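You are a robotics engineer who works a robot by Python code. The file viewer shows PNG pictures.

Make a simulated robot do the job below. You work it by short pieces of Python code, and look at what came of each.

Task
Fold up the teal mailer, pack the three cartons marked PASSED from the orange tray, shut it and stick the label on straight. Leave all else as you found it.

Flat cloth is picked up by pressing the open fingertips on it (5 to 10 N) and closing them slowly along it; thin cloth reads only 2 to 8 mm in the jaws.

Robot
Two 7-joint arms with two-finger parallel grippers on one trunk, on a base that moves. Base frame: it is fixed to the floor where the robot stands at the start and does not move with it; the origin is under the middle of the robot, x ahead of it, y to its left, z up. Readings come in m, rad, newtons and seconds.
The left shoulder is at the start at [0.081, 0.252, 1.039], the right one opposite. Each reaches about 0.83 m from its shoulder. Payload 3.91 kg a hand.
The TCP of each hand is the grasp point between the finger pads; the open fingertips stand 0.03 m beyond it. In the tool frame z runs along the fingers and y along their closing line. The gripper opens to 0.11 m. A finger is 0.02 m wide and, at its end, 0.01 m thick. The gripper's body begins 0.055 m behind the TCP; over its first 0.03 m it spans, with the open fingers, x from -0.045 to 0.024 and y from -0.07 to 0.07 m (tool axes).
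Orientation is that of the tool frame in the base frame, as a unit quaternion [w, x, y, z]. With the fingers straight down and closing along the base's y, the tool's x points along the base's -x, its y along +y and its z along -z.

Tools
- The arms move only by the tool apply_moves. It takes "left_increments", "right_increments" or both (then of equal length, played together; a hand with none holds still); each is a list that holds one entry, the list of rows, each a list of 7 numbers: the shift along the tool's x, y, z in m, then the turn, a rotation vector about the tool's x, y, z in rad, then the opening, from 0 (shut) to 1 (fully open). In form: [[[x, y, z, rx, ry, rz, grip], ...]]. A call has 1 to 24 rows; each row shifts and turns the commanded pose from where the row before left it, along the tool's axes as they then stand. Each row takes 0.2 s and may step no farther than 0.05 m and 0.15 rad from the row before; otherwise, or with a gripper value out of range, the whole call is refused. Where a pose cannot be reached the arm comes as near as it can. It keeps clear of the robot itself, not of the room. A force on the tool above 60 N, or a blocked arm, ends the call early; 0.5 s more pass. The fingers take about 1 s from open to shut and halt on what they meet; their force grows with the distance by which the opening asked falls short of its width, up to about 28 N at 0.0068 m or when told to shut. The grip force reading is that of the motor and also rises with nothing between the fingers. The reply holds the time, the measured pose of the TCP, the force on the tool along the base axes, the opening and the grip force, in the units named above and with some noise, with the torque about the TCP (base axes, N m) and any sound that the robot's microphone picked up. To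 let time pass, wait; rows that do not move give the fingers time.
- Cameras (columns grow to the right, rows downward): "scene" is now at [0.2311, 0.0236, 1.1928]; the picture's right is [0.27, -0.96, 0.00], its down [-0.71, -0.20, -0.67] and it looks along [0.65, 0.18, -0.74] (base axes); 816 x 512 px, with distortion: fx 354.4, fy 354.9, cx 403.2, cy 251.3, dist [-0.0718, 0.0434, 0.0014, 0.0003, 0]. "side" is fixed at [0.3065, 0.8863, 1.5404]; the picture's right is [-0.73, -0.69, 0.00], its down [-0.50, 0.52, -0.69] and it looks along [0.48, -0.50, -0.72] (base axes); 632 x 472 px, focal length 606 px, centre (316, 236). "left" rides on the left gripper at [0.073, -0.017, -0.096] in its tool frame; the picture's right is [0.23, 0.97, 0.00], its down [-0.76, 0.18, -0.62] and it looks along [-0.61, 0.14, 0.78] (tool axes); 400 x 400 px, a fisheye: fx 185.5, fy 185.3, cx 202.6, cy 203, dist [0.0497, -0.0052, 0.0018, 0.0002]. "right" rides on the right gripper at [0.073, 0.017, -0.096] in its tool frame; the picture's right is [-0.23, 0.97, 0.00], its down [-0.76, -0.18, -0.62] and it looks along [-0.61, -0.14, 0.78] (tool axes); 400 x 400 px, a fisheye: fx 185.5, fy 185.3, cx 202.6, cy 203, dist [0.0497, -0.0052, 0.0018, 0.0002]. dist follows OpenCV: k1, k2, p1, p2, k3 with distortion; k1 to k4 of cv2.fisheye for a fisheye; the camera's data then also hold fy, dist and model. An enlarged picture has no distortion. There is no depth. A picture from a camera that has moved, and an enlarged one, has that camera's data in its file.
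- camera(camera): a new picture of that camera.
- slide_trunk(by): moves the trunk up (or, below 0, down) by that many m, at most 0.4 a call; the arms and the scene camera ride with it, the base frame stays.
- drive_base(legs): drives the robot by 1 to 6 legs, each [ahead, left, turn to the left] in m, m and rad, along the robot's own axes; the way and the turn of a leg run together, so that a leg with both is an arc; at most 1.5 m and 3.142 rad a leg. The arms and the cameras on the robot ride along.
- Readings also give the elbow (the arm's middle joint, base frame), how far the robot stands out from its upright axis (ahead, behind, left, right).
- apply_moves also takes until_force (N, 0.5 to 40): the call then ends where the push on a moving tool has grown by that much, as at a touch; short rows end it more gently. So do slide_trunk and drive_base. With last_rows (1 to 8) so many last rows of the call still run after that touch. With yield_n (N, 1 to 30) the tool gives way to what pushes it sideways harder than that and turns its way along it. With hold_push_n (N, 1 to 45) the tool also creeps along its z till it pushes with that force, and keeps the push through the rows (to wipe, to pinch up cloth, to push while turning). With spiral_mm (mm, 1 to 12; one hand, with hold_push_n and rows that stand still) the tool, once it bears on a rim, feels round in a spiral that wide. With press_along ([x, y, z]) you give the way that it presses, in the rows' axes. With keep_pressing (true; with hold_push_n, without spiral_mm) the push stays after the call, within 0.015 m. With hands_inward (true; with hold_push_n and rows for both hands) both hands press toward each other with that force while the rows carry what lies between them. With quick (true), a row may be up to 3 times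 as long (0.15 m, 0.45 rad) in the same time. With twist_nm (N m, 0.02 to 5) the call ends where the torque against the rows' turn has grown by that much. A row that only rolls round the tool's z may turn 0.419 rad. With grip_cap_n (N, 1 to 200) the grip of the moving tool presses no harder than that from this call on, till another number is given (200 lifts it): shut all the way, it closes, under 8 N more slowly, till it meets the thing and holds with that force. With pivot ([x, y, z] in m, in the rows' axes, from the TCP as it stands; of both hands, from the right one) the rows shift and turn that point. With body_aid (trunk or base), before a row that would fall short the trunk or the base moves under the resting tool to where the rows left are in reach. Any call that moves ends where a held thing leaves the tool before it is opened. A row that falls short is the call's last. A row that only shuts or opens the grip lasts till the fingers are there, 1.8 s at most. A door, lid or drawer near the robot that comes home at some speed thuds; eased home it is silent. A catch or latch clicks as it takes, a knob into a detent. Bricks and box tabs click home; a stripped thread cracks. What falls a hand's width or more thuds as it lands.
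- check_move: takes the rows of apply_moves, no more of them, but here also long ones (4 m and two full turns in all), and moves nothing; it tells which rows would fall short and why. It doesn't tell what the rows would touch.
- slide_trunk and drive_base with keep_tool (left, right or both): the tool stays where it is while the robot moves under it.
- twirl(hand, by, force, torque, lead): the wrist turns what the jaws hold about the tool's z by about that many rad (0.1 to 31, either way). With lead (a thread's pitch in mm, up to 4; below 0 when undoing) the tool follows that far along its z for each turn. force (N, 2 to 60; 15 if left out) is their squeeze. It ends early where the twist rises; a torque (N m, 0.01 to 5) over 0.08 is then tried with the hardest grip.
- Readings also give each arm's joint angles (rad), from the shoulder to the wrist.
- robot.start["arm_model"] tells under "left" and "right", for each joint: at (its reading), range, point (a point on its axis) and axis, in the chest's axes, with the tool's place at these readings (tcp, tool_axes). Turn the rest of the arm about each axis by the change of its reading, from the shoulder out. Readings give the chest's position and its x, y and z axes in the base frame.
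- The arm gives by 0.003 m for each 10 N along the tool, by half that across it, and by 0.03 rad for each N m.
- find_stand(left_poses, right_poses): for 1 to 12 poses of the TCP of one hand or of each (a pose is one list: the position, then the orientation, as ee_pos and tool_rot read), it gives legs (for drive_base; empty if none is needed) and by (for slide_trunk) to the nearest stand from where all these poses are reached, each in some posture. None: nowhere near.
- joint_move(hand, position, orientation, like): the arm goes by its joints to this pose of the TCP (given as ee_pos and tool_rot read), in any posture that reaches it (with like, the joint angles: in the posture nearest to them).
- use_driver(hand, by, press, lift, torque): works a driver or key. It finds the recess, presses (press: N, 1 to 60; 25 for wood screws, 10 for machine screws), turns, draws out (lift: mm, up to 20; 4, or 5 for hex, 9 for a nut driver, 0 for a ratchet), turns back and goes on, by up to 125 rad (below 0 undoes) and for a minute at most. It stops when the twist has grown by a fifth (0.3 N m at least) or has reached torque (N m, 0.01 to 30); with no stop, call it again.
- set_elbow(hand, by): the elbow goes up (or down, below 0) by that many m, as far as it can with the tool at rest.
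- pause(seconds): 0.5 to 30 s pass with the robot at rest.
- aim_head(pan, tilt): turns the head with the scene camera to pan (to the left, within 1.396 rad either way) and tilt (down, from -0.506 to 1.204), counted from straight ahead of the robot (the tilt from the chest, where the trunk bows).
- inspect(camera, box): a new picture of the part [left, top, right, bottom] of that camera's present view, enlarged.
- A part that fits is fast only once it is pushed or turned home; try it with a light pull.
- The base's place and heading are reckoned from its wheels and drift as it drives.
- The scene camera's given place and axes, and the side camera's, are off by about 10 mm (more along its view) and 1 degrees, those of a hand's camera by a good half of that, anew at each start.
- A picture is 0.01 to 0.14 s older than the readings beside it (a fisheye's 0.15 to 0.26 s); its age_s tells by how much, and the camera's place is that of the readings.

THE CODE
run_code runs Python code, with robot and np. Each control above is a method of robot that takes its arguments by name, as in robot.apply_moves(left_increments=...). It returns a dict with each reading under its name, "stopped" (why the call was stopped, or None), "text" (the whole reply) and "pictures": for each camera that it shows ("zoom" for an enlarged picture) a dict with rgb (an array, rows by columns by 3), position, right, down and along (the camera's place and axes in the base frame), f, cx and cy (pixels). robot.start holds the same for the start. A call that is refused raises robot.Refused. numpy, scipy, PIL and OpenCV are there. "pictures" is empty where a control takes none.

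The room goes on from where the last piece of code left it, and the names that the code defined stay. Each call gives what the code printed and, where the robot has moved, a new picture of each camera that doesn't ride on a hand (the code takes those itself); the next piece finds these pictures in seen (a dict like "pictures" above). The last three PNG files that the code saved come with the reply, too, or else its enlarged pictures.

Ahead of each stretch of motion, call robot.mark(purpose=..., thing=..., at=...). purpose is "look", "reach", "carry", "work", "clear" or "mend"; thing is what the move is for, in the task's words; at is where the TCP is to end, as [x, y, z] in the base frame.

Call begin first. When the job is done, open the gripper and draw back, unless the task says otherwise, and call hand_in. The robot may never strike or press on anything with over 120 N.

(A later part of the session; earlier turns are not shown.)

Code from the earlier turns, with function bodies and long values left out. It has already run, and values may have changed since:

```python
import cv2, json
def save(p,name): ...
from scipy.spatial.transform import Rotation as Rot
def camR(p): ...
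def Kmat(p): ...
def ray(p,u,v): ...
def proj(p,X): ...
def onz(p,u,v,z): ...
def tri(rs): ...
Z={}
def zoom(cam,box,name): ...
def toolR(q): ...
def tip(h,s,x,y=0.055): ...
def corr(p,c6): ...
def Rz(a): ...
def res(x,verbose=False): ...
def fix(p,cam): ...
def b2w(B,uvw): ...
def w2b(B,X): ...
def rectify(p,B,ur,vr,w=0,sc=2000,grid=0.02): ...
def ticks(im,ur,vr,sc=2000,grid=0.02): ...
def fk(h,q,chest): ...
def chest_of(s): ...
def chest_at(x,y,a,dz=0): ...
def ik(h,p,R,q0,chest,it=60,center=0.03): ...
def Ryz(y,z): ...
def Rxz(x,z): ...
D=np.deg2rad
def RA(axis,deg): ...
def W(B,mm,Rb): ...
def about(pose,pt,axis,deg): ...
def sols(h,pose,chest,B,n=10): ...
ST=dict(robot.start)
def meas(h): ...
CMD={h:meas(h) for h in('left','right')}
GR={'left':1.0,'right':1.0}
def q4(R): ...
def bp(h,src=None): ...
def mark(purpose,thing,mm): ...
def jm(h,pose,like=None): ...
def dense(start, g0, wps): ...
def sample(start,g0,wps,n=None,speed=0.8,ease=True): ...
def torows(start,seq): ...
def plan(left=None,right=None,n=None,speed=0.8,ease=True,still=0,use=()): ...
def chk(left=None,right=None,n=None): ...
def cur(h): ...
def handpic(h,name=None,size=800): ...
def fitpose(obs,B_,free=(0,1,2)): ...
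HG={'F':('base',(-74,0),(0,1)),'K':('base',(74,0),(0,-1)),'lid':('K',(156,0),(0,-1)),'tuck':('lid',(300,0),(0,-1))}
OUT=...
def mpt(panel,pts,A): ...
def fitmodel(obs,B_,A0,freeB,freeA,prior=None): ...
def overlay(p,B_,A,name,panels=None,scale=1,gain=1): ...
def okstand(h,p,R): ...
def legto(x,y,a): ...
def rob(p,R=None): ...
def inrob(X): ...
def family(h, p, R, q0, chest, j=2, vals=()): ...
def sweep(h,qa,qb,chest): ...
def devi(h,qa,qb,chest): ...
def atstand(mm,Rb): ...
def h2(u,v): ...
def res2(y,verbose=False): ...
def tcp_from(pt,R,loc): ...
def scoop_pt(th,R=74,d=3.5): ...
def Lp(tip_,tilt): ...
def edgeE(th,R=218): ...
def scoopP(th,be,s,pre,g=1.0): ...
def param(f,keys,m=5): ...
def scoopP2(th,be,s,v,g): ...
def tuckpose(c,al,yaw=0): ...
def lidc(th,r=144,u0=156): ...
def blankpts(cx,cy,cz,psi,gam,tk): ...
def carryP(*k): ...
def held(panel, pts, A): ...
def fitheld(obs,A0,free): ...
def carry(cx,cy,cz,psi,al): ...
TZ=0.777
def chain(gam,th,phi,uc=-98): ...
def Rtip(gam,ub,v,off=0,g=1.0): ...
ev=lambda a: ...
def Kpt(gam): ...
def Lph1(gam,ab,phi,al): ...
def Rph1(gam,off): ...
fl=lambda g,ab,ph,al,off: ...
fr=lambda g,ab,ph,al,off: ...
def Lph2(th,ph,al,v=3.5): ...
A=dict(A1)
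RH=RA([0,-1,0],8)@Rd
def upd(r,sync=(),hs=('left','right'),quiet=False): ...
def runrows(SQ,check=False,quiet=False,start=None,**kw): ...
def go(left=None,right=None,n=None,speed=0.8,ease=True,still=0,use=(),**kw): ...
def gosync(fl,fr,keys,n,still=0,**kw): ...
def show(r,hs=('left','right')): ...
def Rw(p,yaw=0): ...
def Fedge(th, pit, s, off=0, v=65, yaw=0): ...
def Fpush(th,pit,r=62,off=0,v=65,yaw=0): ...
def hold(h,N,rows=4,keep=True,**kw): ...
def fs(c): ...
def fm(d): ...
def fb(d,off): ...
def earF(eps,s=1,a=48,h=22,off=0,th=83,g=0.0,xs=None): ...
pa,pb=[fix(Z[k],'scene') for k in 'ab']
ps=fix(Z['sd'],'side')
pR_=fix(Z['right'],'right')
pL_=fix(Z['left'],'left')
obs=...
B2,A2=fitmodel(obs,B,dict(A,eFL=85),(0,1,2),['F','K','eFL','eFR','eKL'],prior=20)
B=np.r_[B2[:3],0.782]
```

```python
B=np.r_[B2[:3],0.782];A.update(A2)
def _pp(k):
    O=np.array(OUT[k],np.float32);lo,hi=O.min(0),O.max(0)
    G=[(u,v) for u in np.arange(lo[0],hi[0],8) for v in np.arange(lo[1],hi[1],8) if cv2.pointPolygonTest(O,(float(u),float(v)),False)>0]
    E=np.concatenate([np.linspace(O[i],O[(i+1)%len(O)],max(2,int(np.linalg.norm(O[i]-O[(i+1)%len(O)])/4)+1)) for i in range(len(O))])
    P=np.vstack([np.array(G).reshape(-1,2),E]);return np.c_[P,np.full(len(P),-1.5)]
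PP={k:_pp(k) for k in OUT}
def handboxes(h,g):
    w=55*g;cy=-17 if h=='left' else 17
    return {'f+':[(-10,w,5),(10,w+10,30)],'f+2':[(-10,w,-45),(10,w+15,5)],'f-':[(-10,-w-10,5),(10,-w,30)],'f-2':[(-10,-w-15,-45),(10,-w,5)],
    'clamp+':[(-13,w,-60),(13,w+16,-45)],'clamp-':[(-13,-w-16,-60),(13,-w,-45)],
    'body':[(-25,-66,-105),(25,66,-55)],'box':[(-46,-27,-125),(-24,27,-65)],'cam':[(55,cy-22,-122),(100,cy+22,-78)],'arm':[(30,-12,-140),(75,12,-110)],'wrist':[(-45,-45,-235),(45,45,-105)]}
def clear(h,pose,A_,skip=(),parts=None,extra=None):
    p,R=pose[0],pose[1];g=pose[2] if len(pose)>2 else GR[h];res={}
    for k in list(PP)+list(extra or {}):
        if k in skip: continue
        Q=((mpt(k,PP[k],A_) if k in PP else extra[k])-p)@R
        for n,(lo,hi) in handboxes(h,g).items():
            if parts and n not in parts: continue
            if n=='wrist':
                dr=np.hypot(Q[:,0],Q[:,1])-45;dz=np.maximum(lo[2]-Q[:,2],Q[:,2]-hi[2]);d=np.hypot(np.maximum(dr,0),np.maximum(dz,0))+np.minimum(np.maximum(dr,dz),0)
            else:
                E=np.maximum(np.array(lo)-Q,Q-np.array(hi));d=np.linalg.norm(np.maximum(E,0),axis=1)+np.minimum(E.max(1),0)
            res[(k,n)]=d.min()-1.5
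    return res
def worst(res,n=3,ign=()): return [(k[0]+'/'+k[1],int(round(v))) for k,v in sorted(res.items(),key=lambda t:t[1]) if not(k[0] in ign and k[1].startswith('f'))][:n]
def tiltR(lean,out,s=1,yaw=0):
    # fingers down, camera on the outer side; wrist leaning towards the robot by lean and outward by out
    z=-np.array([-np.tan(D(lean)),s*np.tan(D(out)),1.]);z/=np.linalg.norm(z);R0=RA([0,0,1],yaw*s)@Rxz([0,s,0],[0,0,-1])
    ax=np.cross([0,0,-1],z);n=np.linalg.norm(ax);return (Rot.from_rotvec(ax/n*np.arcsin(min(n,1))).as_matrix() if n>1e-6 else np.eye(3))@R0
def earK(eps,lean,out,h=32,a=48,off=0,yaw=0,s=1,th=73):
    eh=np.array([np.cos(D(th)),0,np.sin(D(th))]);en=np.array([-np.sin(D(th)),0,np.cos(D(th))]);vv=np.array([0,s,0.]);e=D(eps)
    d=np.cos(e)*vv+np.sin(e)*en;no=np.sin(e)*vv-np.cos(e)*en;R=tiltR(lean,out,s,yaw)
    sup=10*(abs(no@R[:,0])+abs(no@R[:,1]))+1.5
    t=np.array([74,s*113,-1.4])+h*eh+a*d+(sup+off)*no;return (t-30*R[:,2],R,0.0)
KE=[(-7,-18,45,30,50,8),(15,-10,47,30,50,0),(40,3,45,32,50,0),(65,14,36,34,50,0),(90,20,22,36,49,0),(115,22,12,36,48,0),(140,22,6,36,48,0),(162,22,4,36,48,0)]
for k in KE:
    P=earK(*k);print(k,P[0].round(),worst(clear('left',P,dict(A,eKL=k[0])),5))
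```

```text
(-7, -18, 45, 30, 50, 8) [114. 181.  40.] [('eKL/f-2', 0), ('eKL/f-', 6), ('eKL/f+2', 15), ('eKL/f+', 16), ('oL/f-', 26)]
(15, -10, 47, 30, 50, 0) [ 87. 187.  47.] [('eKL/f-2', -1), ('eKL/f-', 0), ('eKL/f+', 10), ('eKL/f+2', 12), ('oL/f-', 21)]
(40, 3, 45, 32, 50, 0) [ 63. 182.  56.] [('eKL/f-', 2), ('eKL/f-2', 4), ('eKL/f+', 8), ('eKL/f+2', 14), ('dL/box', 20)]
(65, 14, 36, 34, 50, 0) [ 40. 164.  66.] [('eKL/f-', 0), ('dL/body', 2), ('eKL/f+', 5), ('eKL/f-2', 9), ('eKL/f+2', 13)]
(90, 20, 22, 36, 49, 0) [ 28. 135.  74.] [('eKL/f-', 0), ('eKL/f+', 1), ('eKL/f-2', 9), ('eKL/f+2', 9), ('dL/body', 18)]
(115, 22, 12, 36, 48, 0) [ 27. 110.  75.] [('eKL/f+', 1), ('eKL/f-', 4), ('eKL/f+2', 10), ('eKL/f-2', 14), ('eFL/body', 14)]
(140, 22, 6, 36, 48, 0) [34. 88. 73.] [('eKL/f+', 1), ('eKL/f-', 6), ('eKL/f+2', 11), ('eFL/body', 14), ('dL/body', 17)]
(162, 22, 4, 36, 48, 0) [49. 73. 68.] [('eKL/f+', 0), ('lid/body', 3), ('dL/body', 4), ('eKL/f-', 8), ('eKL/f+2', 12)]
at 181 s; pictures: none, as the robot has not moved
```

```python
KE=[(-7,4,45,28,50,17),(15,6,47,28,50,5),(40,11,46,30,50,1),(65,18,38,32,50,0),(90,21,23,34,49,0),(115,21,12,32,48,0),(140,21,6,30,48,0),(162,21,4,29,48,0)]
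for k in KE:
    P=earK(*k);print(k,P[0].round(),worst(clear('left',P,dict(A,eKL=k[0])),4))
trans=[([-10,200,58],tiltR(8,22),0.0),([60,232,52],tiltR(6,40),0.0),([104,222,44],tiltR(4,45),0.0)]
for P in trans: print(worst(clear('left',P,A),3))
pathL=trans+[earK(*KE[0])]+param(earK,KE,2)
go(left=pathL,check=True)
```

```text
(-7, 4, 45, 28, 50, 17) [114. 180.  36.] [('eKL/f-2', -2), ('eKL/f-', 9), ('eKL/f+2', 11), ('eKL/f+', 18)]
(15, 6, 47, 28, 50, 5) [ 86. 188.  44.] [('eKL/f-2', -1), ('eKL/f-', 4), ('eKL/f+2', 12), ('eKL/f+', 12)]
(40, 11, 46, 30, 50, 1) [ 60. 183.  54.] [('eKL/f-', 2), ('eKL/f-2', 5), ('eKL/f+', 8), ('eKL/f+2', 13)]
(65, 18, 38, 32, 50, 0) [ 38. 165.  64.] [('eKL/f-', 1), ('eKL/f+', 5), ('dL/body', 8), ('eKL/f-2', 9)]
(90, 21, 23, 34, 49, 0) [ 27. 135.  71.] [('eKL/f-', 1), ('eKL/f+', 2), ('eKL/f-2', 9), ('eKL/f+2', 10)]
(115, 21, 12, 32, 48, 0) [ 26. 110.  71.] [('eKL/f+', 2), ('eKL/f-', 4), ('eKL/f+2', 10), ('eFL/body', 12)]
(140, 21, 6, 30, 48, 0) [33. 88. 67.] [('eKL/f+', 2), ('eKL/f-', 7), ('eFL/body', 10), ('eKL/f+2', 10)]
(162, 21, 4, 29, 48, 0) [47. 73. 62.] [('eKL/f+', 0), ('lid/body', 4), ('dL/body', 5), ('eKL/f-', 8)]
[('sL/f-', 25), ('oL/f-', 25), ('iL/f-', 26)]
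[('iL/f-', 22), ('iL/f+', 23), ('sL/f-', 27)]
[('eKL/f-', 11), ('eKL/f+', 16), ('oL/f-', 27)]
rows 21 step 0.78 left hand would fall short: row 9 (row 9: the arm is stretched; short by 0.003 m and 0.0 rad; another posture of the arm reaches the last pose; with body_aid the robot looks for a place from which the rows are in reach)
at 181 s; pictures: scene, side
```

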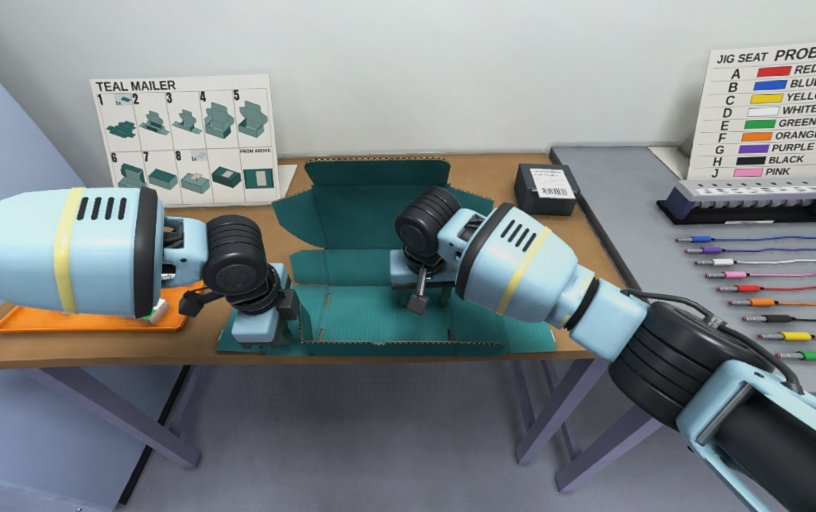

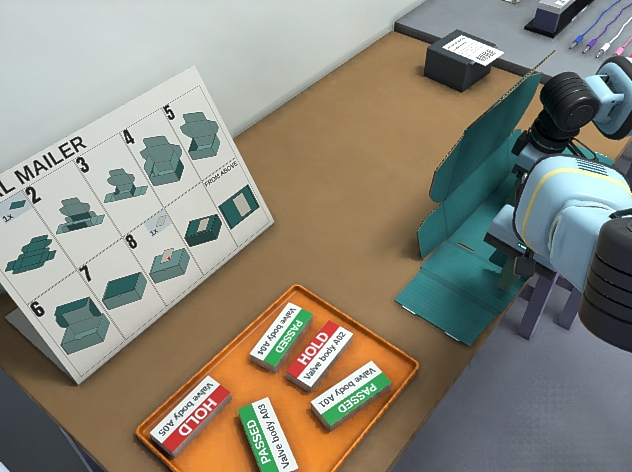

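```python
KE=[(-7,12,45,28,55,19),(15,12,47,28,52,7),(40,14,46,30,50,1),(65,18,38,32,50,0),(90,21,23,34,49,0),(115,21,12,32,48,0),(140,21,6,30,48,0),(162,21,4,29,48,0)]
trans=[([-10,200,58],tiltR(10,22),0.0),([60,232,52],tiltR(12,40),0.0),([104,222,42],tiltR(12,45),0.0)]
print(worst(clear('left',earK(*KE[0]),A),3),worst(clear('left',trans[-1],A),3))
mark('reach','left back ear of the teal mailer',earK(*KE[0])[0])
r=go(left=trans+[earK(*KE[0])],n=11)
mark('work','left back ear of the teal mailer',earK(*KE[-1])[0])
r=gosync(earK,None,KE,15,still=5)
show(r,('right',))
zoom('side',[380,150,612,350],'b');handpic('left','c')
KB=[KE[-1],(135,21,7,30,48,0),(105,21,16,33,48,2),(80,20,30,33,50,4),(62,18,39,32,50,7)]
mark('clear','left back ear of the teal mailer',earK(*KB[-1])[0])
r=gosync(earK,None,KB,8,still=3)
zoom('scene',[245,235,395,360],'a')
```

```text
[('eKL/f-2', -1), ('eKL/f-', 9), ('eKL/f+2', 12)] [('eKL/f-', 12), ('eKL/f+', 19), ('eKL/f-2', 28)]
rows 11 t 183.8 stopped: None
  left uvw [114.5 184.   29.7] z [ 0.14 -0.69 -0.71] y [0.99 0.06 0.14] F [ 0.   0.5 -0.1] M [ 0.01 -0.01  0.02] w 0.0001 gf 22.1 q [ 1.72  0.43 -1.52  0.57  2.31 -1.13 -1.74]
rows 20 t 187.9 stopped: None
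  left uvw [48.8 71.8 57.1] z [ 0.35 -0.06 -0.94] y [0.94 0.01 0.35] F [-1.   0.5  1.1] M [-0.   -0.01  0.  ] w 0.0001 gf 21.4 q [ 2.18  0.33 -2.17  1.46  1.44 -0.83 -0.34]
t 187.9 stopped: None
  right uvw [ 28.4 -67.5  31.6] z [ 0.15  0.   -0.99] y [-0.05  1.   -0.  ] F [ 2.4 -4.7 28.3] M [-0.    0.08 -0.12] w 0.0606 gf 0.1 q [ 1.54  0.12 -1.15  1.19  0.86 -1.58  0.88]
rows 11 t 190.2 stopped: None
  left uvw [ 45.5 172.7  57.4] z [ 0.24 -0.61 -0.76] y [0.97 0.09 0.23] F [-0.2  0.5 -0.2] M [-0.01 -0.02 -0.01] w 0.0001 gf 21.6 q [ 1.87  0.78 -1.77  1.37  2.1  -0.71 -1.31]
at 190 s; pictures: scene, side, b.png, c.png, a.png
```

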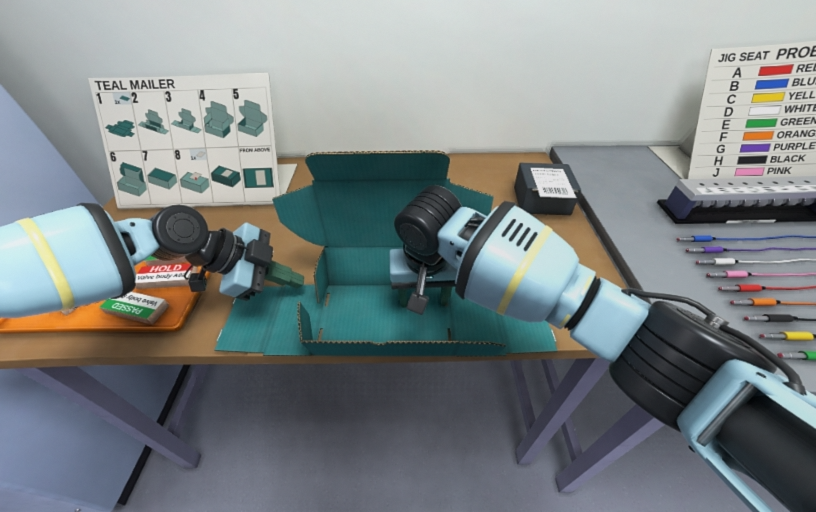

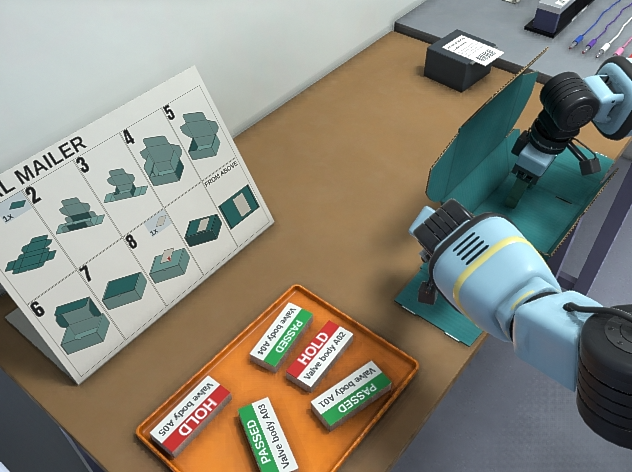

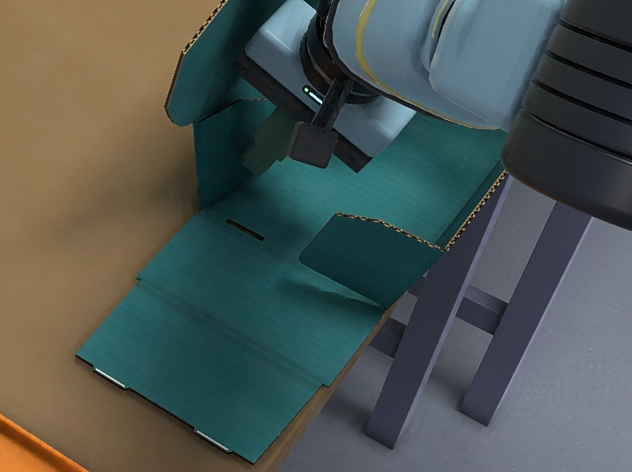

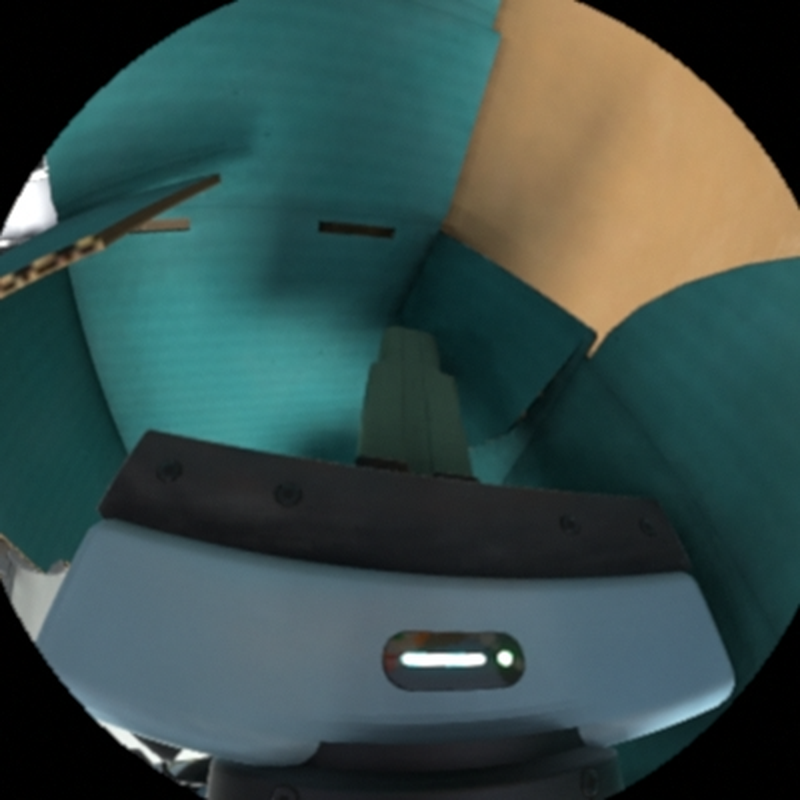

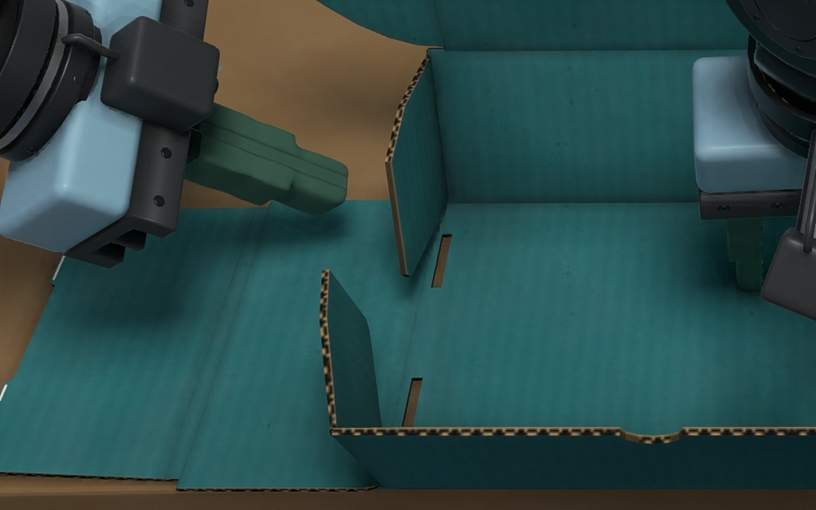

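```python
import inspect as _i
print(HG); print({k:v for k,v in OUT.items()})
ps=robot.camera(camera='scene')['pictures']['scene'];Z['sc']=ps;save(ps,'sc.png')
pd=robot.camera(camera='side')['pictures']['side'];Z['sd']=pd;save(pd,'sd.png')
```

```text
{'F': ('base', (-74, 0), (0, 1)), 'K': ('base', (74, 0), (0, -1)), 'lid': ('K', (156, 0), (0, -1)), 'tuck': ('lid', (300, 0), (0, -1)), 'eFL': ('F', (0, 113), (1, 0)), 'eKL': ('K', (0, 113), (1, 0)), 'dL': ('lid', (0, 105), (1, 0)), 'oL': ('base', (0, 116), (1, 0)), 'sL': ('oL', (0, 197.5), (1, 0)), 'iL': ('sL', (0, 204), (1, 0)), 'eFR': ('F', (0, -113), (-1, 0)), 'eKR': ('K', (0, -113), (-1, 0)), 'dR': ('lid', (0, -105), (-1, 0)), 'oR': ('base', (0, -116), (-1, 0)), 'sR': ('oR', (0, -197.5), (-1, 0)), 'iR': ('sR', (0, -204), (-1, 0))}
{'base': [(-74, -116), (74, -116), (74, 116), (-74, 116)], 'F': [(-74, -113), (-155, -113), (-155, -10), (-144, 0), (-155, 10), (-155, 113), (-74, 113)], 'K': [(74, -113), (156, -113), (156, 113), (74, 113)], 'lid': [(156, -105), (300, -105), (300, 105), (156, 105)], 'tuck': [(300, -100), (358, -100), (371, -95), (376, -82), (376, 82), (371, 95), (358, 100), (300, 100)], 'eFL': [(-77, 113), (-77, 178), (-81, 182), (-137.5, 182), (-150, 158), (-153, 113)], 'eKL': [(77, 113), (77, 178), (81, 182), (138, 182), (150, 158), (153, 113)], 'dL': [(157, 105), (160, 120), (168, 135), (181, 149), (197, 162), (218, 176.3), (268, 176.5), (293, 105)], 'oL': [(-75, 116), (-75, 197.5), (75, 197.5), (75, 116)], 'sL': [(-72, 197.5), (-72, 204), (72, 204), (72, 197.5)], 'iL': [(-72, 204), (-68, 282.6), (68, 282.6), (72, 204)], 'eFR': [(-77, -113), (-77, -178), (-81, -182), (-137.5, -182), (-150, -158), (-153, -113)], 'eKR': [(77, -113), (77, -178), (81, -182), (138, -182), (150, -158), (153, -113)], 'dR': [(157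, -105), (160, -120), (168, -135), (181, -149), (197, -162), (218, -176.3), (268, -176.5), (293, -105)], 'oR': [(-75, -116), (-75, -197.5), (75, -197.5), (75, -116)], 'sR': [(-72, -197.5), (-72, -204), (72, -204), (72, -197.5)], 'iR': [(-72, -204), (-68, -282.6), (68, -282.6), (72, -204)]}
at 190 s; pictures: sc.png, sd.png
```

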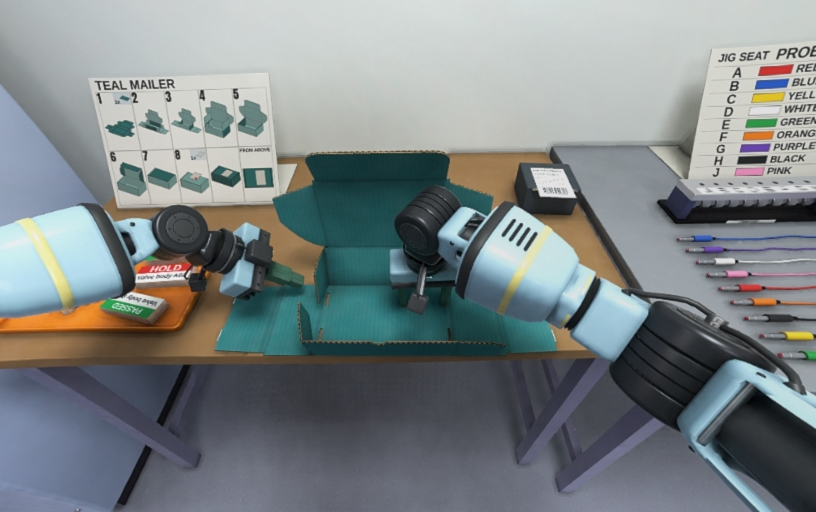

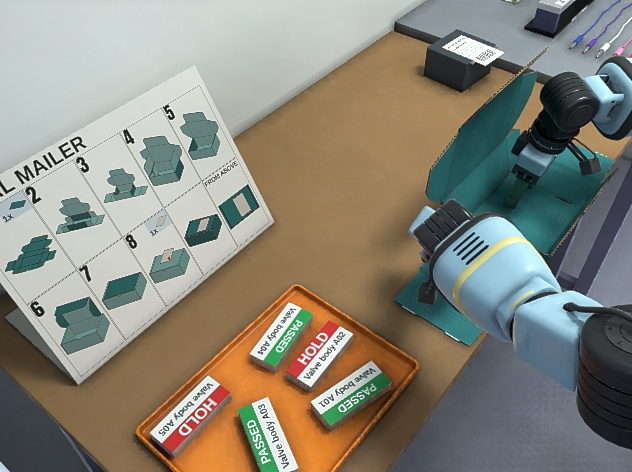

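```python
zoom('scene',[200,130,440,380],'a')
zoom('scene',[85,70,285,210],'brd')
zoom('scene',[380,130,620,380],'b')
print(Z['a']['rgb'].shape)
```

```text
(510, 816, 3)
at 190 s; pictures: a.png, brd.png, b.png
```

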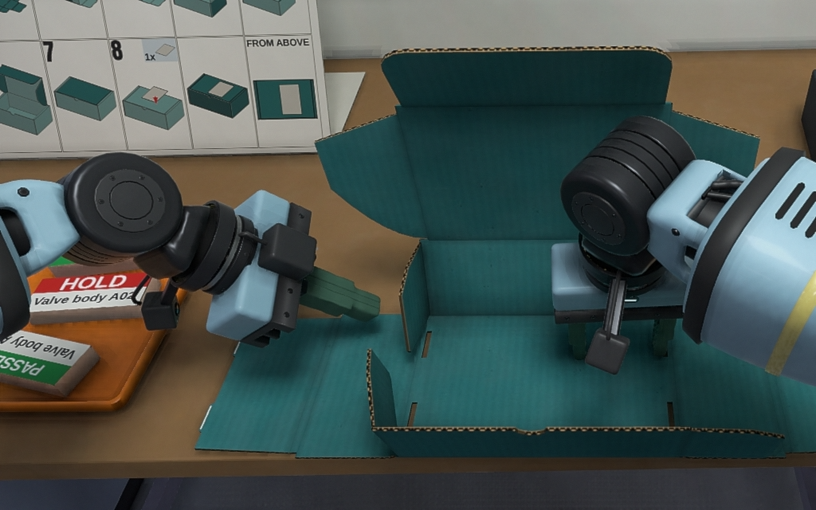

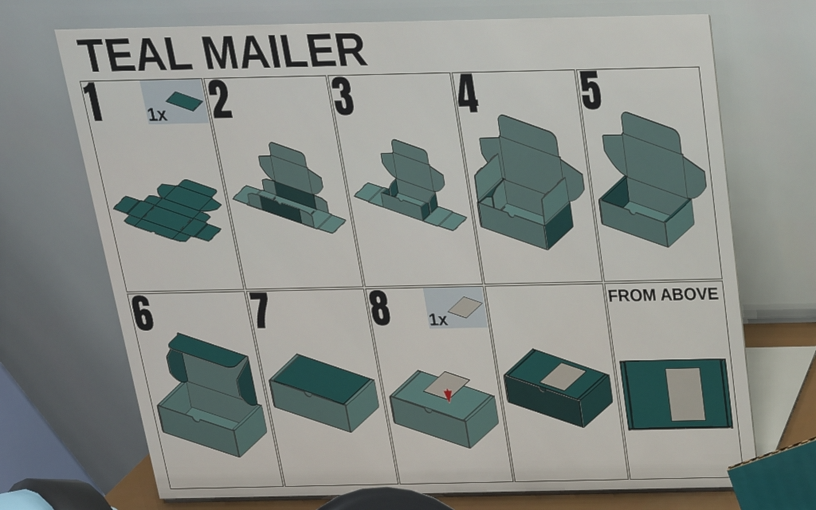

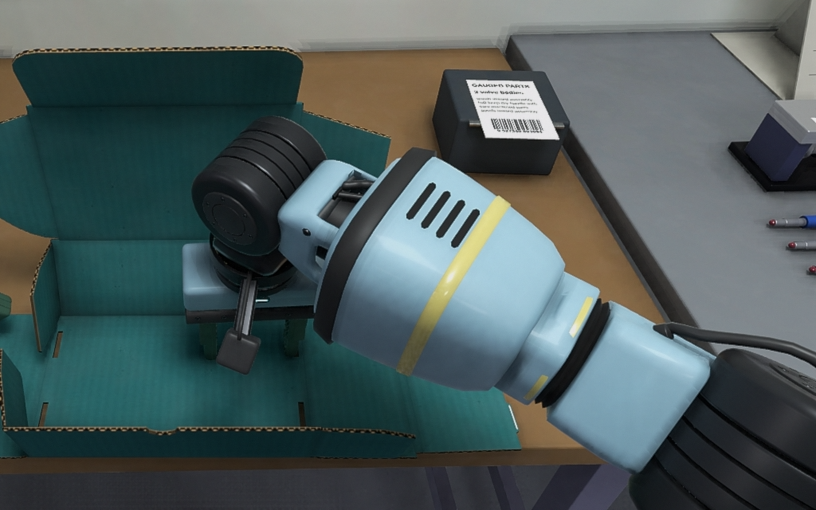

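```python
pa=fix(Z['a'],'scene');pb=fix(Z['b'],'scene')
A['eKL']=85
obs=[(pa,'base',(39,109.3),(427,344)),(pa,'oL',(-75,197.5),(296,457)),(pa,'iL',(-68,282.6),(196,449)),(pa,'F',(-155,113),(374,430)),(pa,'F',(-155,10),(515,428)),(pa,'F',(-155,-10),(545,429)),
(pa,'eFL',(-137.5,182),(368,351)),(pa,'eKL',(138,182),(402,290)),(pa,'eKL',(81,182),(408,350)),(pa,'K',(156,113),(420,239)),(pa,'lid',(300,105),(397,107)),(pa,'lid',(300,-105),(672,104)),
(pa,'dL',(268,176.5),(316,141)),(pa,'dR',(268,-176.5),(758,136)),(pa,'eFR',(-137.5,-182),(783,436)),(pb,'iR',(-68,-282.6),(520,450)),(pa,'tuck',(376,82),(405,50)),(pa,'tuck',(376,-82),(648,47))]
B2,A2=fitmodel(obs,B,A,[0,1,2],['K','F','lid','tuck','eFL','eKL','dL','dR','eFR'],prior=30)
overlay(pa,B2,A2,'ov',scale=1.5)
```

```text
B [0.577  0.1032 0.0719 0.782 ] {'K': 69.5, 'F': 73.3, 'lid': 22.3, 'tuck': 26.4, 'eFL': 73.9, 'eKL': 86.7, 'dL': 0.4, 'dR': -1.3, 'eFR': -0.2} sd [0.    0.    0.002 0.465 0.397 0.636 0.861 0.661 0.536 1.139 1.181 0.689] res [[0, 1], [-1, 0], [-1, 0], [-2, -1], [2, 1], [0, 0], [0, 0], [-1, 0], [1, -2], [0, -1], [0, -1], [0, -1], [0, 0], [2, -1], [2, 0], [2, 0], [-4, 0], [1, 0]]
at 190 s; pictures: ov.png
```

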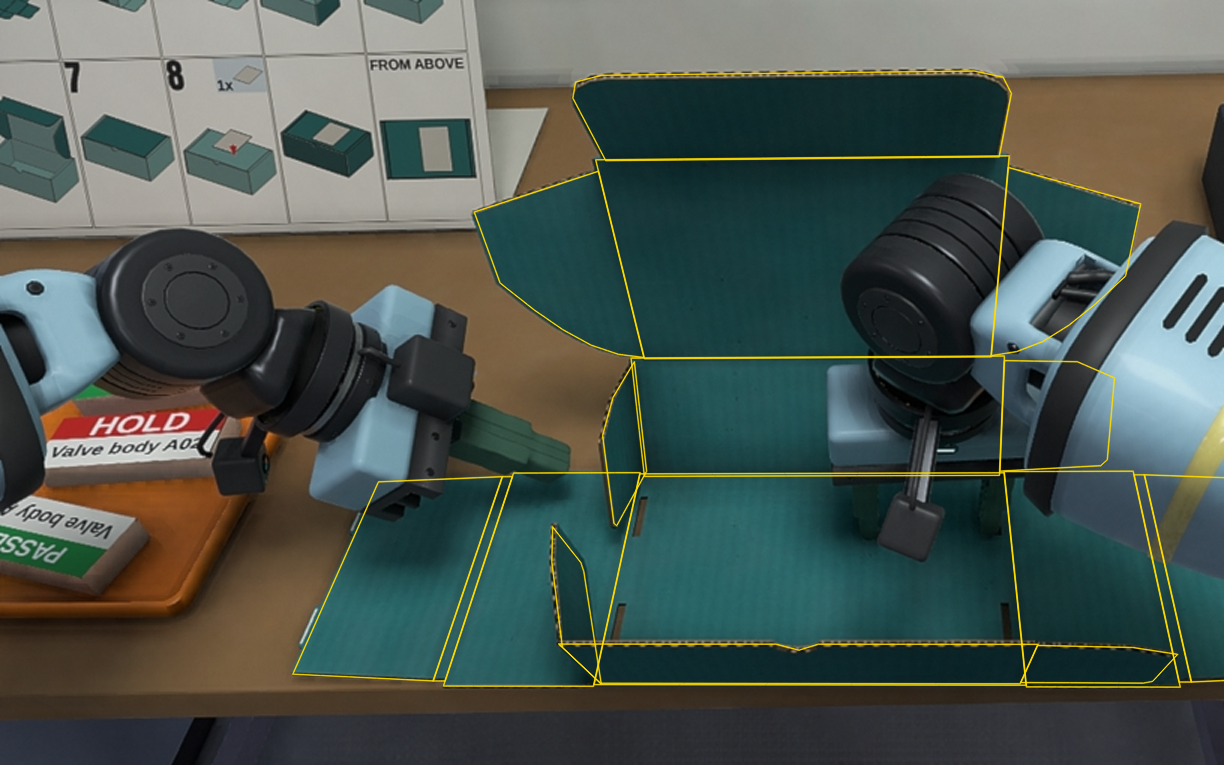

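```python
B=B2;A=A2
print(cur('left')[0],cur('left')[1].round(2),cur('right')[0],cur('right')[1].round(2),GR)
print(ST['right_force'],ST['robot x, y, heading'])
def tob(s): return (w2b(B,s[0])*1000,Rz(B[2]).T@s[1],s[2])
def chk(SQ,A_,ign=(),skip=(),extra=None,step=1):
    for h in SQ:
        for i,s in enumerate(SQ[h]):
            if i%step and i!=len(SQ[h])-1: continue
            p=tob(s);print(h[0],i,p[0].round(0),round(p[2],2),worst(clear(h,p,A_,skip=skip,extra=extra),3,ign))
RL=tiltR(4,0,1,0)
Lw=[((20,190,95),tiltR(10,30,1,3),0.2),((0,150,138),tiltR(6,15,1,0),0.6),((-2,85,132),tiltR(2,4,1,0),0.88),((0,55,85),tiltR(0,0),0.88),((0,52,34),tiltR(0,0),0.88)]
e0=earF(-3,s=-1,off=14)
Rr=[((24,-70,75),RH,0.5),((5,-90,128),RA([0,0,1],25)@RH,0.3),((-75,-140,135),RA([0,0,1],65)@RH,0.05),(e0[0]+np.array([-14,0,55]),e0[1],0.0),e0]
print(RH.round(2),e0[1].round(2))
SQ,RW=plan(left=Lw,right=Rr)
chk(SQ,A)
runrows(SQ,check=True)
```

```text
[ 43.4826 174.2536  61.773 ] [[ 0.08  0.97  0.25]
 [ 0.79  0.09 -0.61]
 [-0.61  0.24 -0.75]] [ 26.9749 -66.1628  22.7646] [[-0.99 -0.05  0.14]
 [-0.05  1.    0.01]
 [-0.14 -0.   -0.99]] {'left': 0.0, 'right': 0.55}
[2.6, -4.8, 28.8] [0.0158, 0.0213, 0.084]
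[[-0.99  0.    0.14]
 [ 0.    1.    0.  ]
 [-0.14  0.   -0.99]] [[ 0.   -0.99  0.12]
 [-1.   -0.   -0.  ]
 [ 0.   -0.12 -0.99]]
l 0 [ 39. 179.  67.] 0.03 [('dL/body', 22), ('eKL/f-', 34), ('oL/f-', 35)]
l 1 [ 32. 185.  76.] 0.08 [('dL/body', 28), ('eKL/f-', 40), ('eKL/f+', 43)]
l 2 [ 26. 189.  85.] 0.14 [('dL/body', 31), ('eKL/f-', 45), ('eFL/f-', 46)]
l 3 [ 20. 190.  94.] 0.19 [('dL/body', 32), ('eFL/f-', 43), ('eKL/f-', 48)]
l 4 [ 16. 188. 104.] 0.27 [('dL/body', 31), ('eFL/f-', 38), ('eKL/f+', 48)]
l 5 [ 11. 183. 115.] 0.35 [('dL/body', 30), ('eFL/f-', 31), ('eKL/f+', 45)]
l 6 [  6. 174. 126.] 0.43 [('eFL/f-', 27), ('dL/body', 33), ('eKL/f+', 42)]
l 7 [  2. 164. 134.] 0.5 [('eFL/f-', 27), ('dL/body', 36), ('eKL/f+', 39)]
l 8 [  0. 152. 138.] 0.58 [('eFL/f-', 25), ('eKL/f+', 35), ('dL/body', 38)]
l 9 [ -1. 139. 138.] 0.66 [('eFL/f-', 21), ('eKL/f+', 30), ('dL/body', 37)]
l 10 [ -1. 121. 137.] 0.73 [('eFL/f-', 17), ('eKL/f+', 24), ('tuck/body', 25)]
l 11 [ -2. 101. 135.] 0.8 [('tuck/body', 22), ('eKL/f+', 22), ('eFL/f-', 23)]
l 12 [ -2.  86. 132.] 0.88 [('tuck/body', 22), ('tuck/wrist', 25), ('eKL/f+', 27)]
l 13 [ -2.  73. 124.] 0.88 [('tuck/wrist', 21), ('tuck/body', 25), ('eKL/f+', 34)]
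l 14 [ -1.  62. 107.] 0.88 [('tuck/wrist', 19), ('tuck/body', 32), ('lid/body', 33)]
l 15 [-0. 56. 88.] 0.88 [('tuck/wrist', 16), ('F/f-', 31), ('lid/body', 32)]
l 16 [ 0. 54. 72.] 0.88 [('tuck/wrist', 16), ('F/f-', 26), ('F/f-2', 28)]
l 17 [ 0. 52. 54.] 0.88 [('tuck/wrist', 16), ('F/f-', 21), ('K/f+', 22)]
l 18 [ 0. 52. 41.] 0.88 [('base/f+', 11), ('base/f-', 11), ('F/f-', 17)]
l 19 [ 0. 52. 34.] 0.88 [('base/f+', 4), ('base/f-', 4), ('F/f-', 15)]
r 0 [ 26. -67.  45.] 0.53 [('base/f-', 14), ('base/f+', 14), ('oR/f-', 16)]
r 1 [ 24. -70.  76.] 0.5 [('tuck/wrist', 21), ('lid/box', 39), ('dR/box', 39)]
r 2 [ 21. -74.  94.] 0.45 [('tuck/wrist', 21), ('tuck/box', 37), ('lid/box', 39)]
r 3 [ 17. -78. 110.] 0.4 [('tuck/wrist', 23), ('tuck/box', 31), ('lid/box', 40)]
r 4 [ 12. -83. 121.] 0.36 [('tuck/wrist', 26), ('tuck/box', 29), ('lid/box', 43)]
r 5 [  6. -89. 127.] 0.31 [('tuck/box', 29), ('tuck/wrist', 31), ('lid/box', 47)]
r 6 [ -1. -95. 130.] 0.27 [('tuck/box', 34), ('tuck/wrist', 38), ('dR/body', 52)]
r 7 [ -11. -102.  131.] 0.23 [('tuck/box', 43), ('tuck/wrist', 48), ('dR/body', 58)]
r 8 [ -23. -111.  133.] 0.2 [('tuck/box', 54), ('F/f+', 60), ('tuck/wrist', 61)]
r 9 [ -37. -119.  134.] 0.16 [('F/f+', 49), ('eFR/f+', 50), ('F/f+2', 62)]
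r 10 [ -50. -127.  134.] 0.12 [('F/f+', 40), ('eFR/f+', 40), ('eFR/f-', 55)]
r 11 [ -64. -134.  135.] 0.09 [('eFR/f+', 34), ('F/f+', 36), ('eFR/f-', 45)]
r 12 [ -76. -140.  135.] 0.05 [('eFR/f+', 31), ('F/f+', 34), ('eFR/f-', 37)]
r 13 [ -88. -146.  133.] 0.04 [('eFR/f+', 28), ('eFR/f-', 30), ('F/f+', 31)]
r 14 [-102. -152.  127.] 0.03 [('eFR/f-', 24), ('eFR/f+', 24), ('F/f+', 33)]
r 15 [-114. -156.  119.] 0.02 [('eFR/f-', 17), ('eFR/f+', 21), ('F/f-', 35)]
r 16 [-122. -159.  108.] 0.01 [('eFR/f-', 12), ('eFR/f+', 21), ('eFR/f-2', 32)]
r 17 [-121. -160.   89.] 0.0 [('eFR/f-', 11), ('eFR/f-2', 15), ('eFR/f+', 21)]
r 18 [-113. -160.   61.] 0.0 [('eFR/f-2', 2), ('eFR/f-', 9), ('eFR/f+2', 17)]
r 19 [-109. -160.   47.] 0.0 [('eFR/f-2', -1), ('eFR/f-', 9), ('eFR/f+2', 14)]
rows 20 step 0.69 every row is in reach
at 190 s; pictures: scene, side
```

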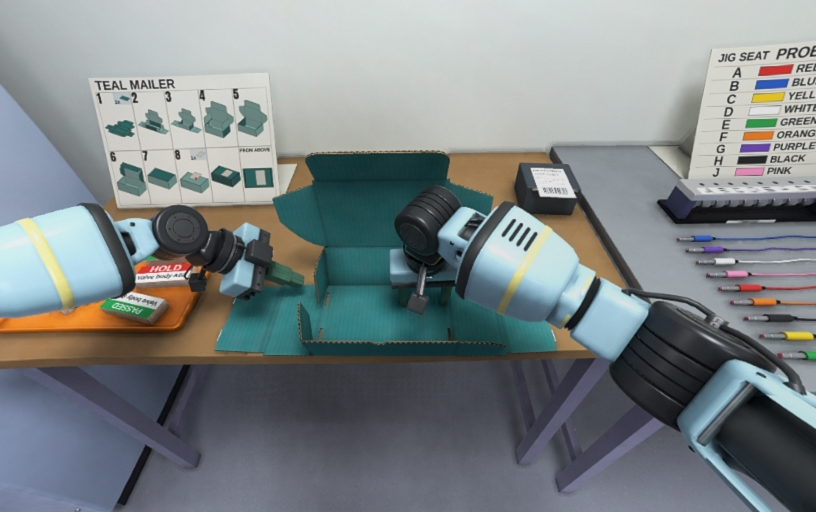

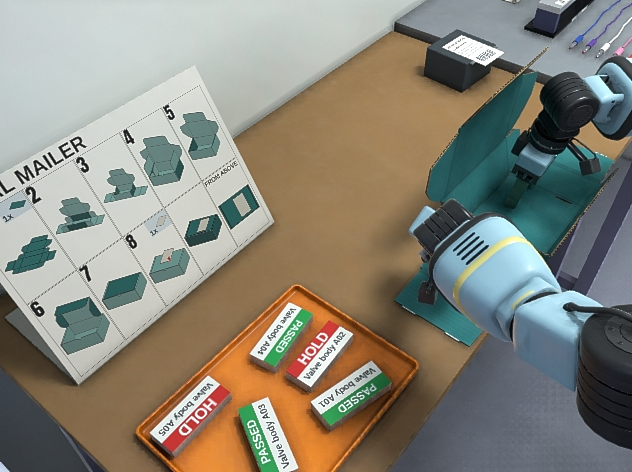

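```python
e0=earF(-3,s=-1,off=12,th=76)
Rr=[((24,-70,75),RH,0.5),((5,-90,122),RA([0,0,1],25)@RH,0.3),((-75,-140,128),RA([0,0,1],65)@RH,0.05),(e0[0]+np.array([-16,0,50]),e0[1],0.0),e0]
KE=[(-7,12,45,28,55,19),(15,12,47,28,52,7),(40,14,46,30,50,1),(65,18,38,32,50,0),(90,21,23,34,49,0),(115,21,12,32,48,0),(140,21,6,30,48,0),(162,21,4,29,48,0)]
def eKr(eps,lean,out,h,a,off,th=70): return earK(eps,lean,out,h,a,off,0,-1,th)
def chkposes(h,poses):
    seq=[W(B,p[0],p[1])+(p[2] if len(p)>2 else GR[h],) for p in poses]
    print(robot.check_move(**{h+'_increments':[torows(CMD[h],seq)]})['text'])
chkposes('right',Rr+[earF(60,s=-1),earF(145,s=-1),earF(55,s=-1),((-10,-200,58),tiltR(10,25,-1),0),((60,-232,52),tiltR(12,40,-1),0),((104,-222,42),tiltR(12,45,-1),0)]+[eKr(*k) for k in KE])
for k in KE:
    p=eKr(*k);Aq=dict(A);Aq['eKR']=max(k[0],-6);print(k[0],p[0].round(0),worst(clear('right',p,Aq),4))
```

```text
every row is in reach
-7 [ 115. -185.   33.] [('eKR/f+2', -1), ('eKR/f+', 8), ('eKR/f-2', 10), ('eKR/f-', 17)]
15 [  86. -191.   43.] [('eKR/f+2', -1), ('eKR/f+', 3), ('eKR/f-2', 10), ('eKR/f-', 11)]
40 [  61. -183.   54.] [('eKR/f+', 2), ('eKR/f+2', 4), ('eKR/f-', 8), ('eKR/f-2', 12)]
65 [  41. -165.   65.] [('eKR/f+', 2), ('eKR/f-', 5), ('eKR/f+2', 9), ('eKR/f-2', 12)]
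90 [  30. -135.   73.] [('eKR/f+', 0), ('eKR/f-', 1), ('eKR/f+2', 10), ('eKR/f-2', 10)]
115 [  28. -110.   73.] [('eKR/f-', 2), ('eKR/f+', 3), ('eKR/f-2', 10), ('eKR/f+2', 14)]
140 [ 35. -88.  69.] [('eKR/f-', 1), ('eKR/f+', 7), ('eKR/f-2', 12), ('eKR/f+2', 20)]
162 [ 49. -73.  63.] [('eKR/f-', 1), ('eKR/f+', 8), ('lid/body', 8), ('dR/body', 8)]
at 190 s; pictures: scene, side
```

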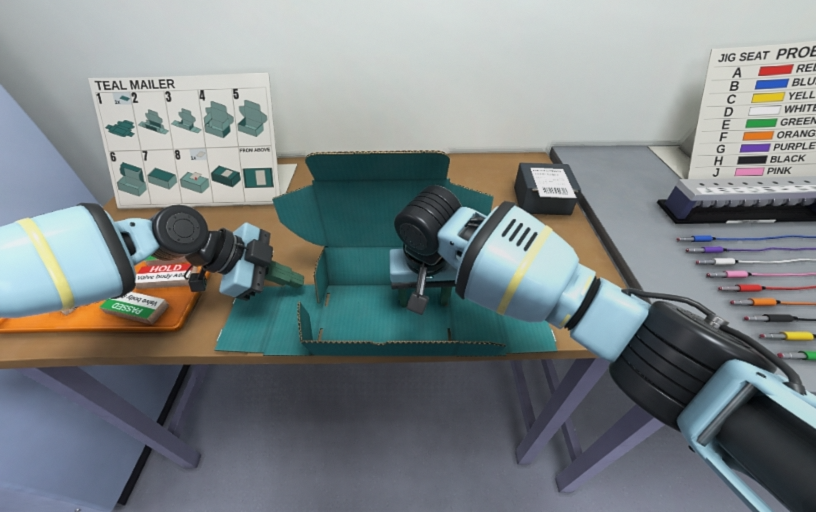

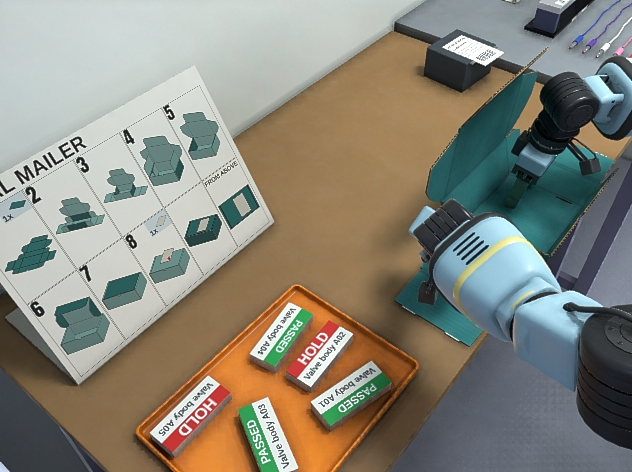

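```python
e0=earF(-3,s=-1,off=13,th=76)
Rr=[((24,-70,75),RH,0.5),((5,-90,122),RA([0,0,1],25)@RH,0.3),((-75,-140,128),RA([0,0,1],65)@RH,0.05),(e0[0]+np.array([-16,0,50]),e0[1],0.0),e0]
Lw=[((20,190,95),tiltR(10,30,1,3),0.2),((0,150,136),tiltR(6,15,1,0),0.6),((-3,85,130),tiltR(2,4,1,0),0.88),((-2,55,85),tiltR(0,0),0.88),((-2,52,33),tiltR(0,0),0.88)]
mark('reach','teal mailer: base (left hand) and right front ear (right hand)',e0[0])
r=go(left=Lw,right=Rr)
print(cur('left')[0],cur('right')[0])
mark('work','teal mailer: hold the base down',(-2,52,30))
r=hold('left',28,rows=5)
```

```text
rows 21 t 195.6 stopped: None
  left uvw [ 2.1 52.3 30.8] z [-0.    0.01 -1.  ] y [ 1.    0.01 -0.  ] F [-2.8  1.5  8.5] M [-0.   -0.31  0.02] w 0.0958 gf 0.0 q [ 2.09  0.22 -2.11  1.28  1.78 -1.09 -0.58]
  right uvw [-111.8 -162.5   38.5] z [ 0.24 -0.   -0.97] y [-0.97 -0.01 -0.24] F [-0.4  0.1  0.9] M [-0.02 -0.05 -0.03] w 0.0 gf 22.1 q [ 1.46  0.61 -1.34  2.03  0.87 -1.62 -0.24]
[-2. 52. 33.] [-113.2509 -159.6253   42.4055]
t 196.7 stopped: None
  left uvw [ 2.1 52.4 30.6] z [ 0.    0.01 -1.  ] y [1.   0.01 0.  ] F [-4.3  3.  28.5] M [ 0.01 -0.13 -0.01] w 0.0958 gf 0.0 q [ 2.08  0.22 -2.1   1.28  1.78 -1.1  -0.59]
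at 197 s; pictures: scene, side
```

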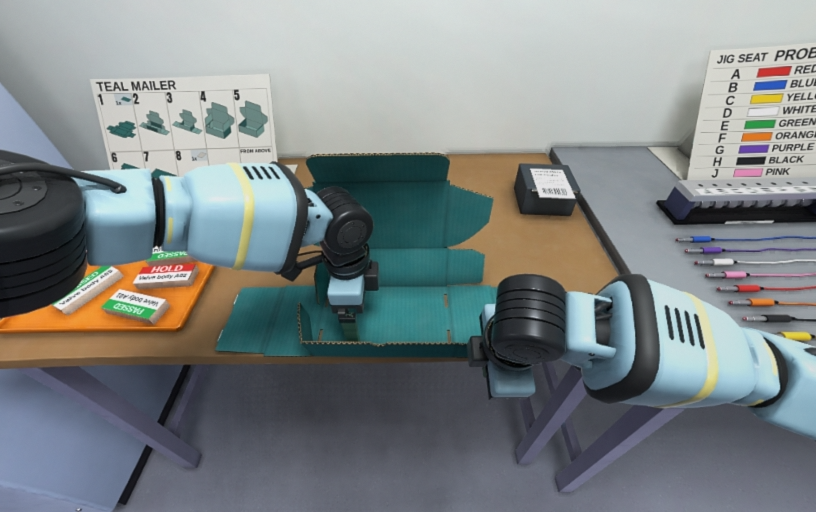

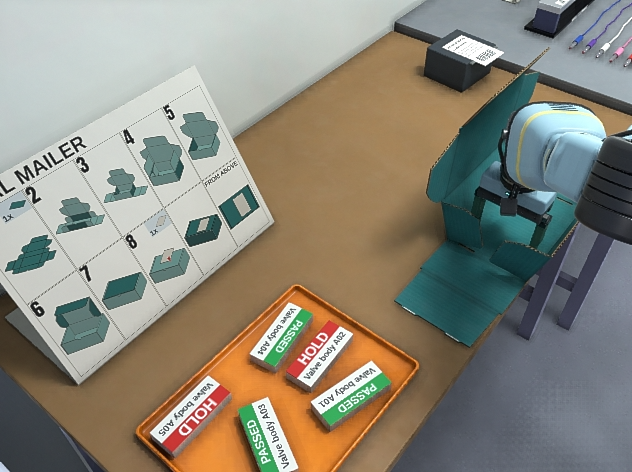

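```python
CMD['right']=meas('right')
def eFr(eps,th,off,a=48,h=22): return earF(eps,s=-1,a=a,h=h,off=off,th=th)
KF=[(-3,76,11),(6,79,0),(30,82,0),(55,83,0),(80,83,0),(105,83,0),(130,82,0),(153,81,0)]
for k in KF:
    p=eFr(*k);Aq=dict(A);Aq['eFR']=max(k[0],0);Aq['F']=k[1];print(k[0],p[0].round(0),worst(clear('right',p,Aq),4))
SQ,RW=plan(right=param(eFr,KF,3)[2:],speed=0.45)
runrows(SQ,check=True)
zoom('scene',[380,130,620,380],'b');overlay(fix(Z['b'],'scene'),B,A,'ov')
```

```text
-3 [-111. -160.   43.] [('eFR/f-2', 9), ('eFR/f-', 14), ('eFR/clamp-', 21), ('eFR/f+', 24)]
6 [ -91. -162.   48.] [('eFR/f-2', -4), ('eFR/f-', 1), ('eFR/f+', 10), ('eFR/f+2', 10)]
30 [ -70. -162.   52.] [('eFR/f-2', -3), ('eFR/f-', 0), ('eFR/f+2', 9), ('eFR/f+', 9)]
55 [ -50. -153.   54.] [('eFR/f-2', -2), ('eFR/f-', 1), ('eFR/f+2', 6), ('eFR/f+', 6)]
80 [ -36. -134.   56.] [('eFR/f-2', -1), ('eFR/f-', 0), ('eFR/f+', 2), ('eFR/f+2', 2)]
105 [ -31. -114.   56.] [('eFR/f+2', -1), ('eFR/f+', 1), ('eFR/f-2', 3), ('eFR/f-', 3)]
130 [-35. -94.  57.] [('eFR/f+2', -2), ('eFR/f+', 1), ('eFR/f-', 6), ('eFR/f-2', 6)]
153 [-47. -77.  55.] [('eFR/f+2', -4), ('eFR/f+', 0), ('eFR/f-2', 9), ('eFR/f-', 10)]
rows 10 step 0.36 every row is in reach
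at 197 s; pictures: scene, side, b.png, ov.png
```

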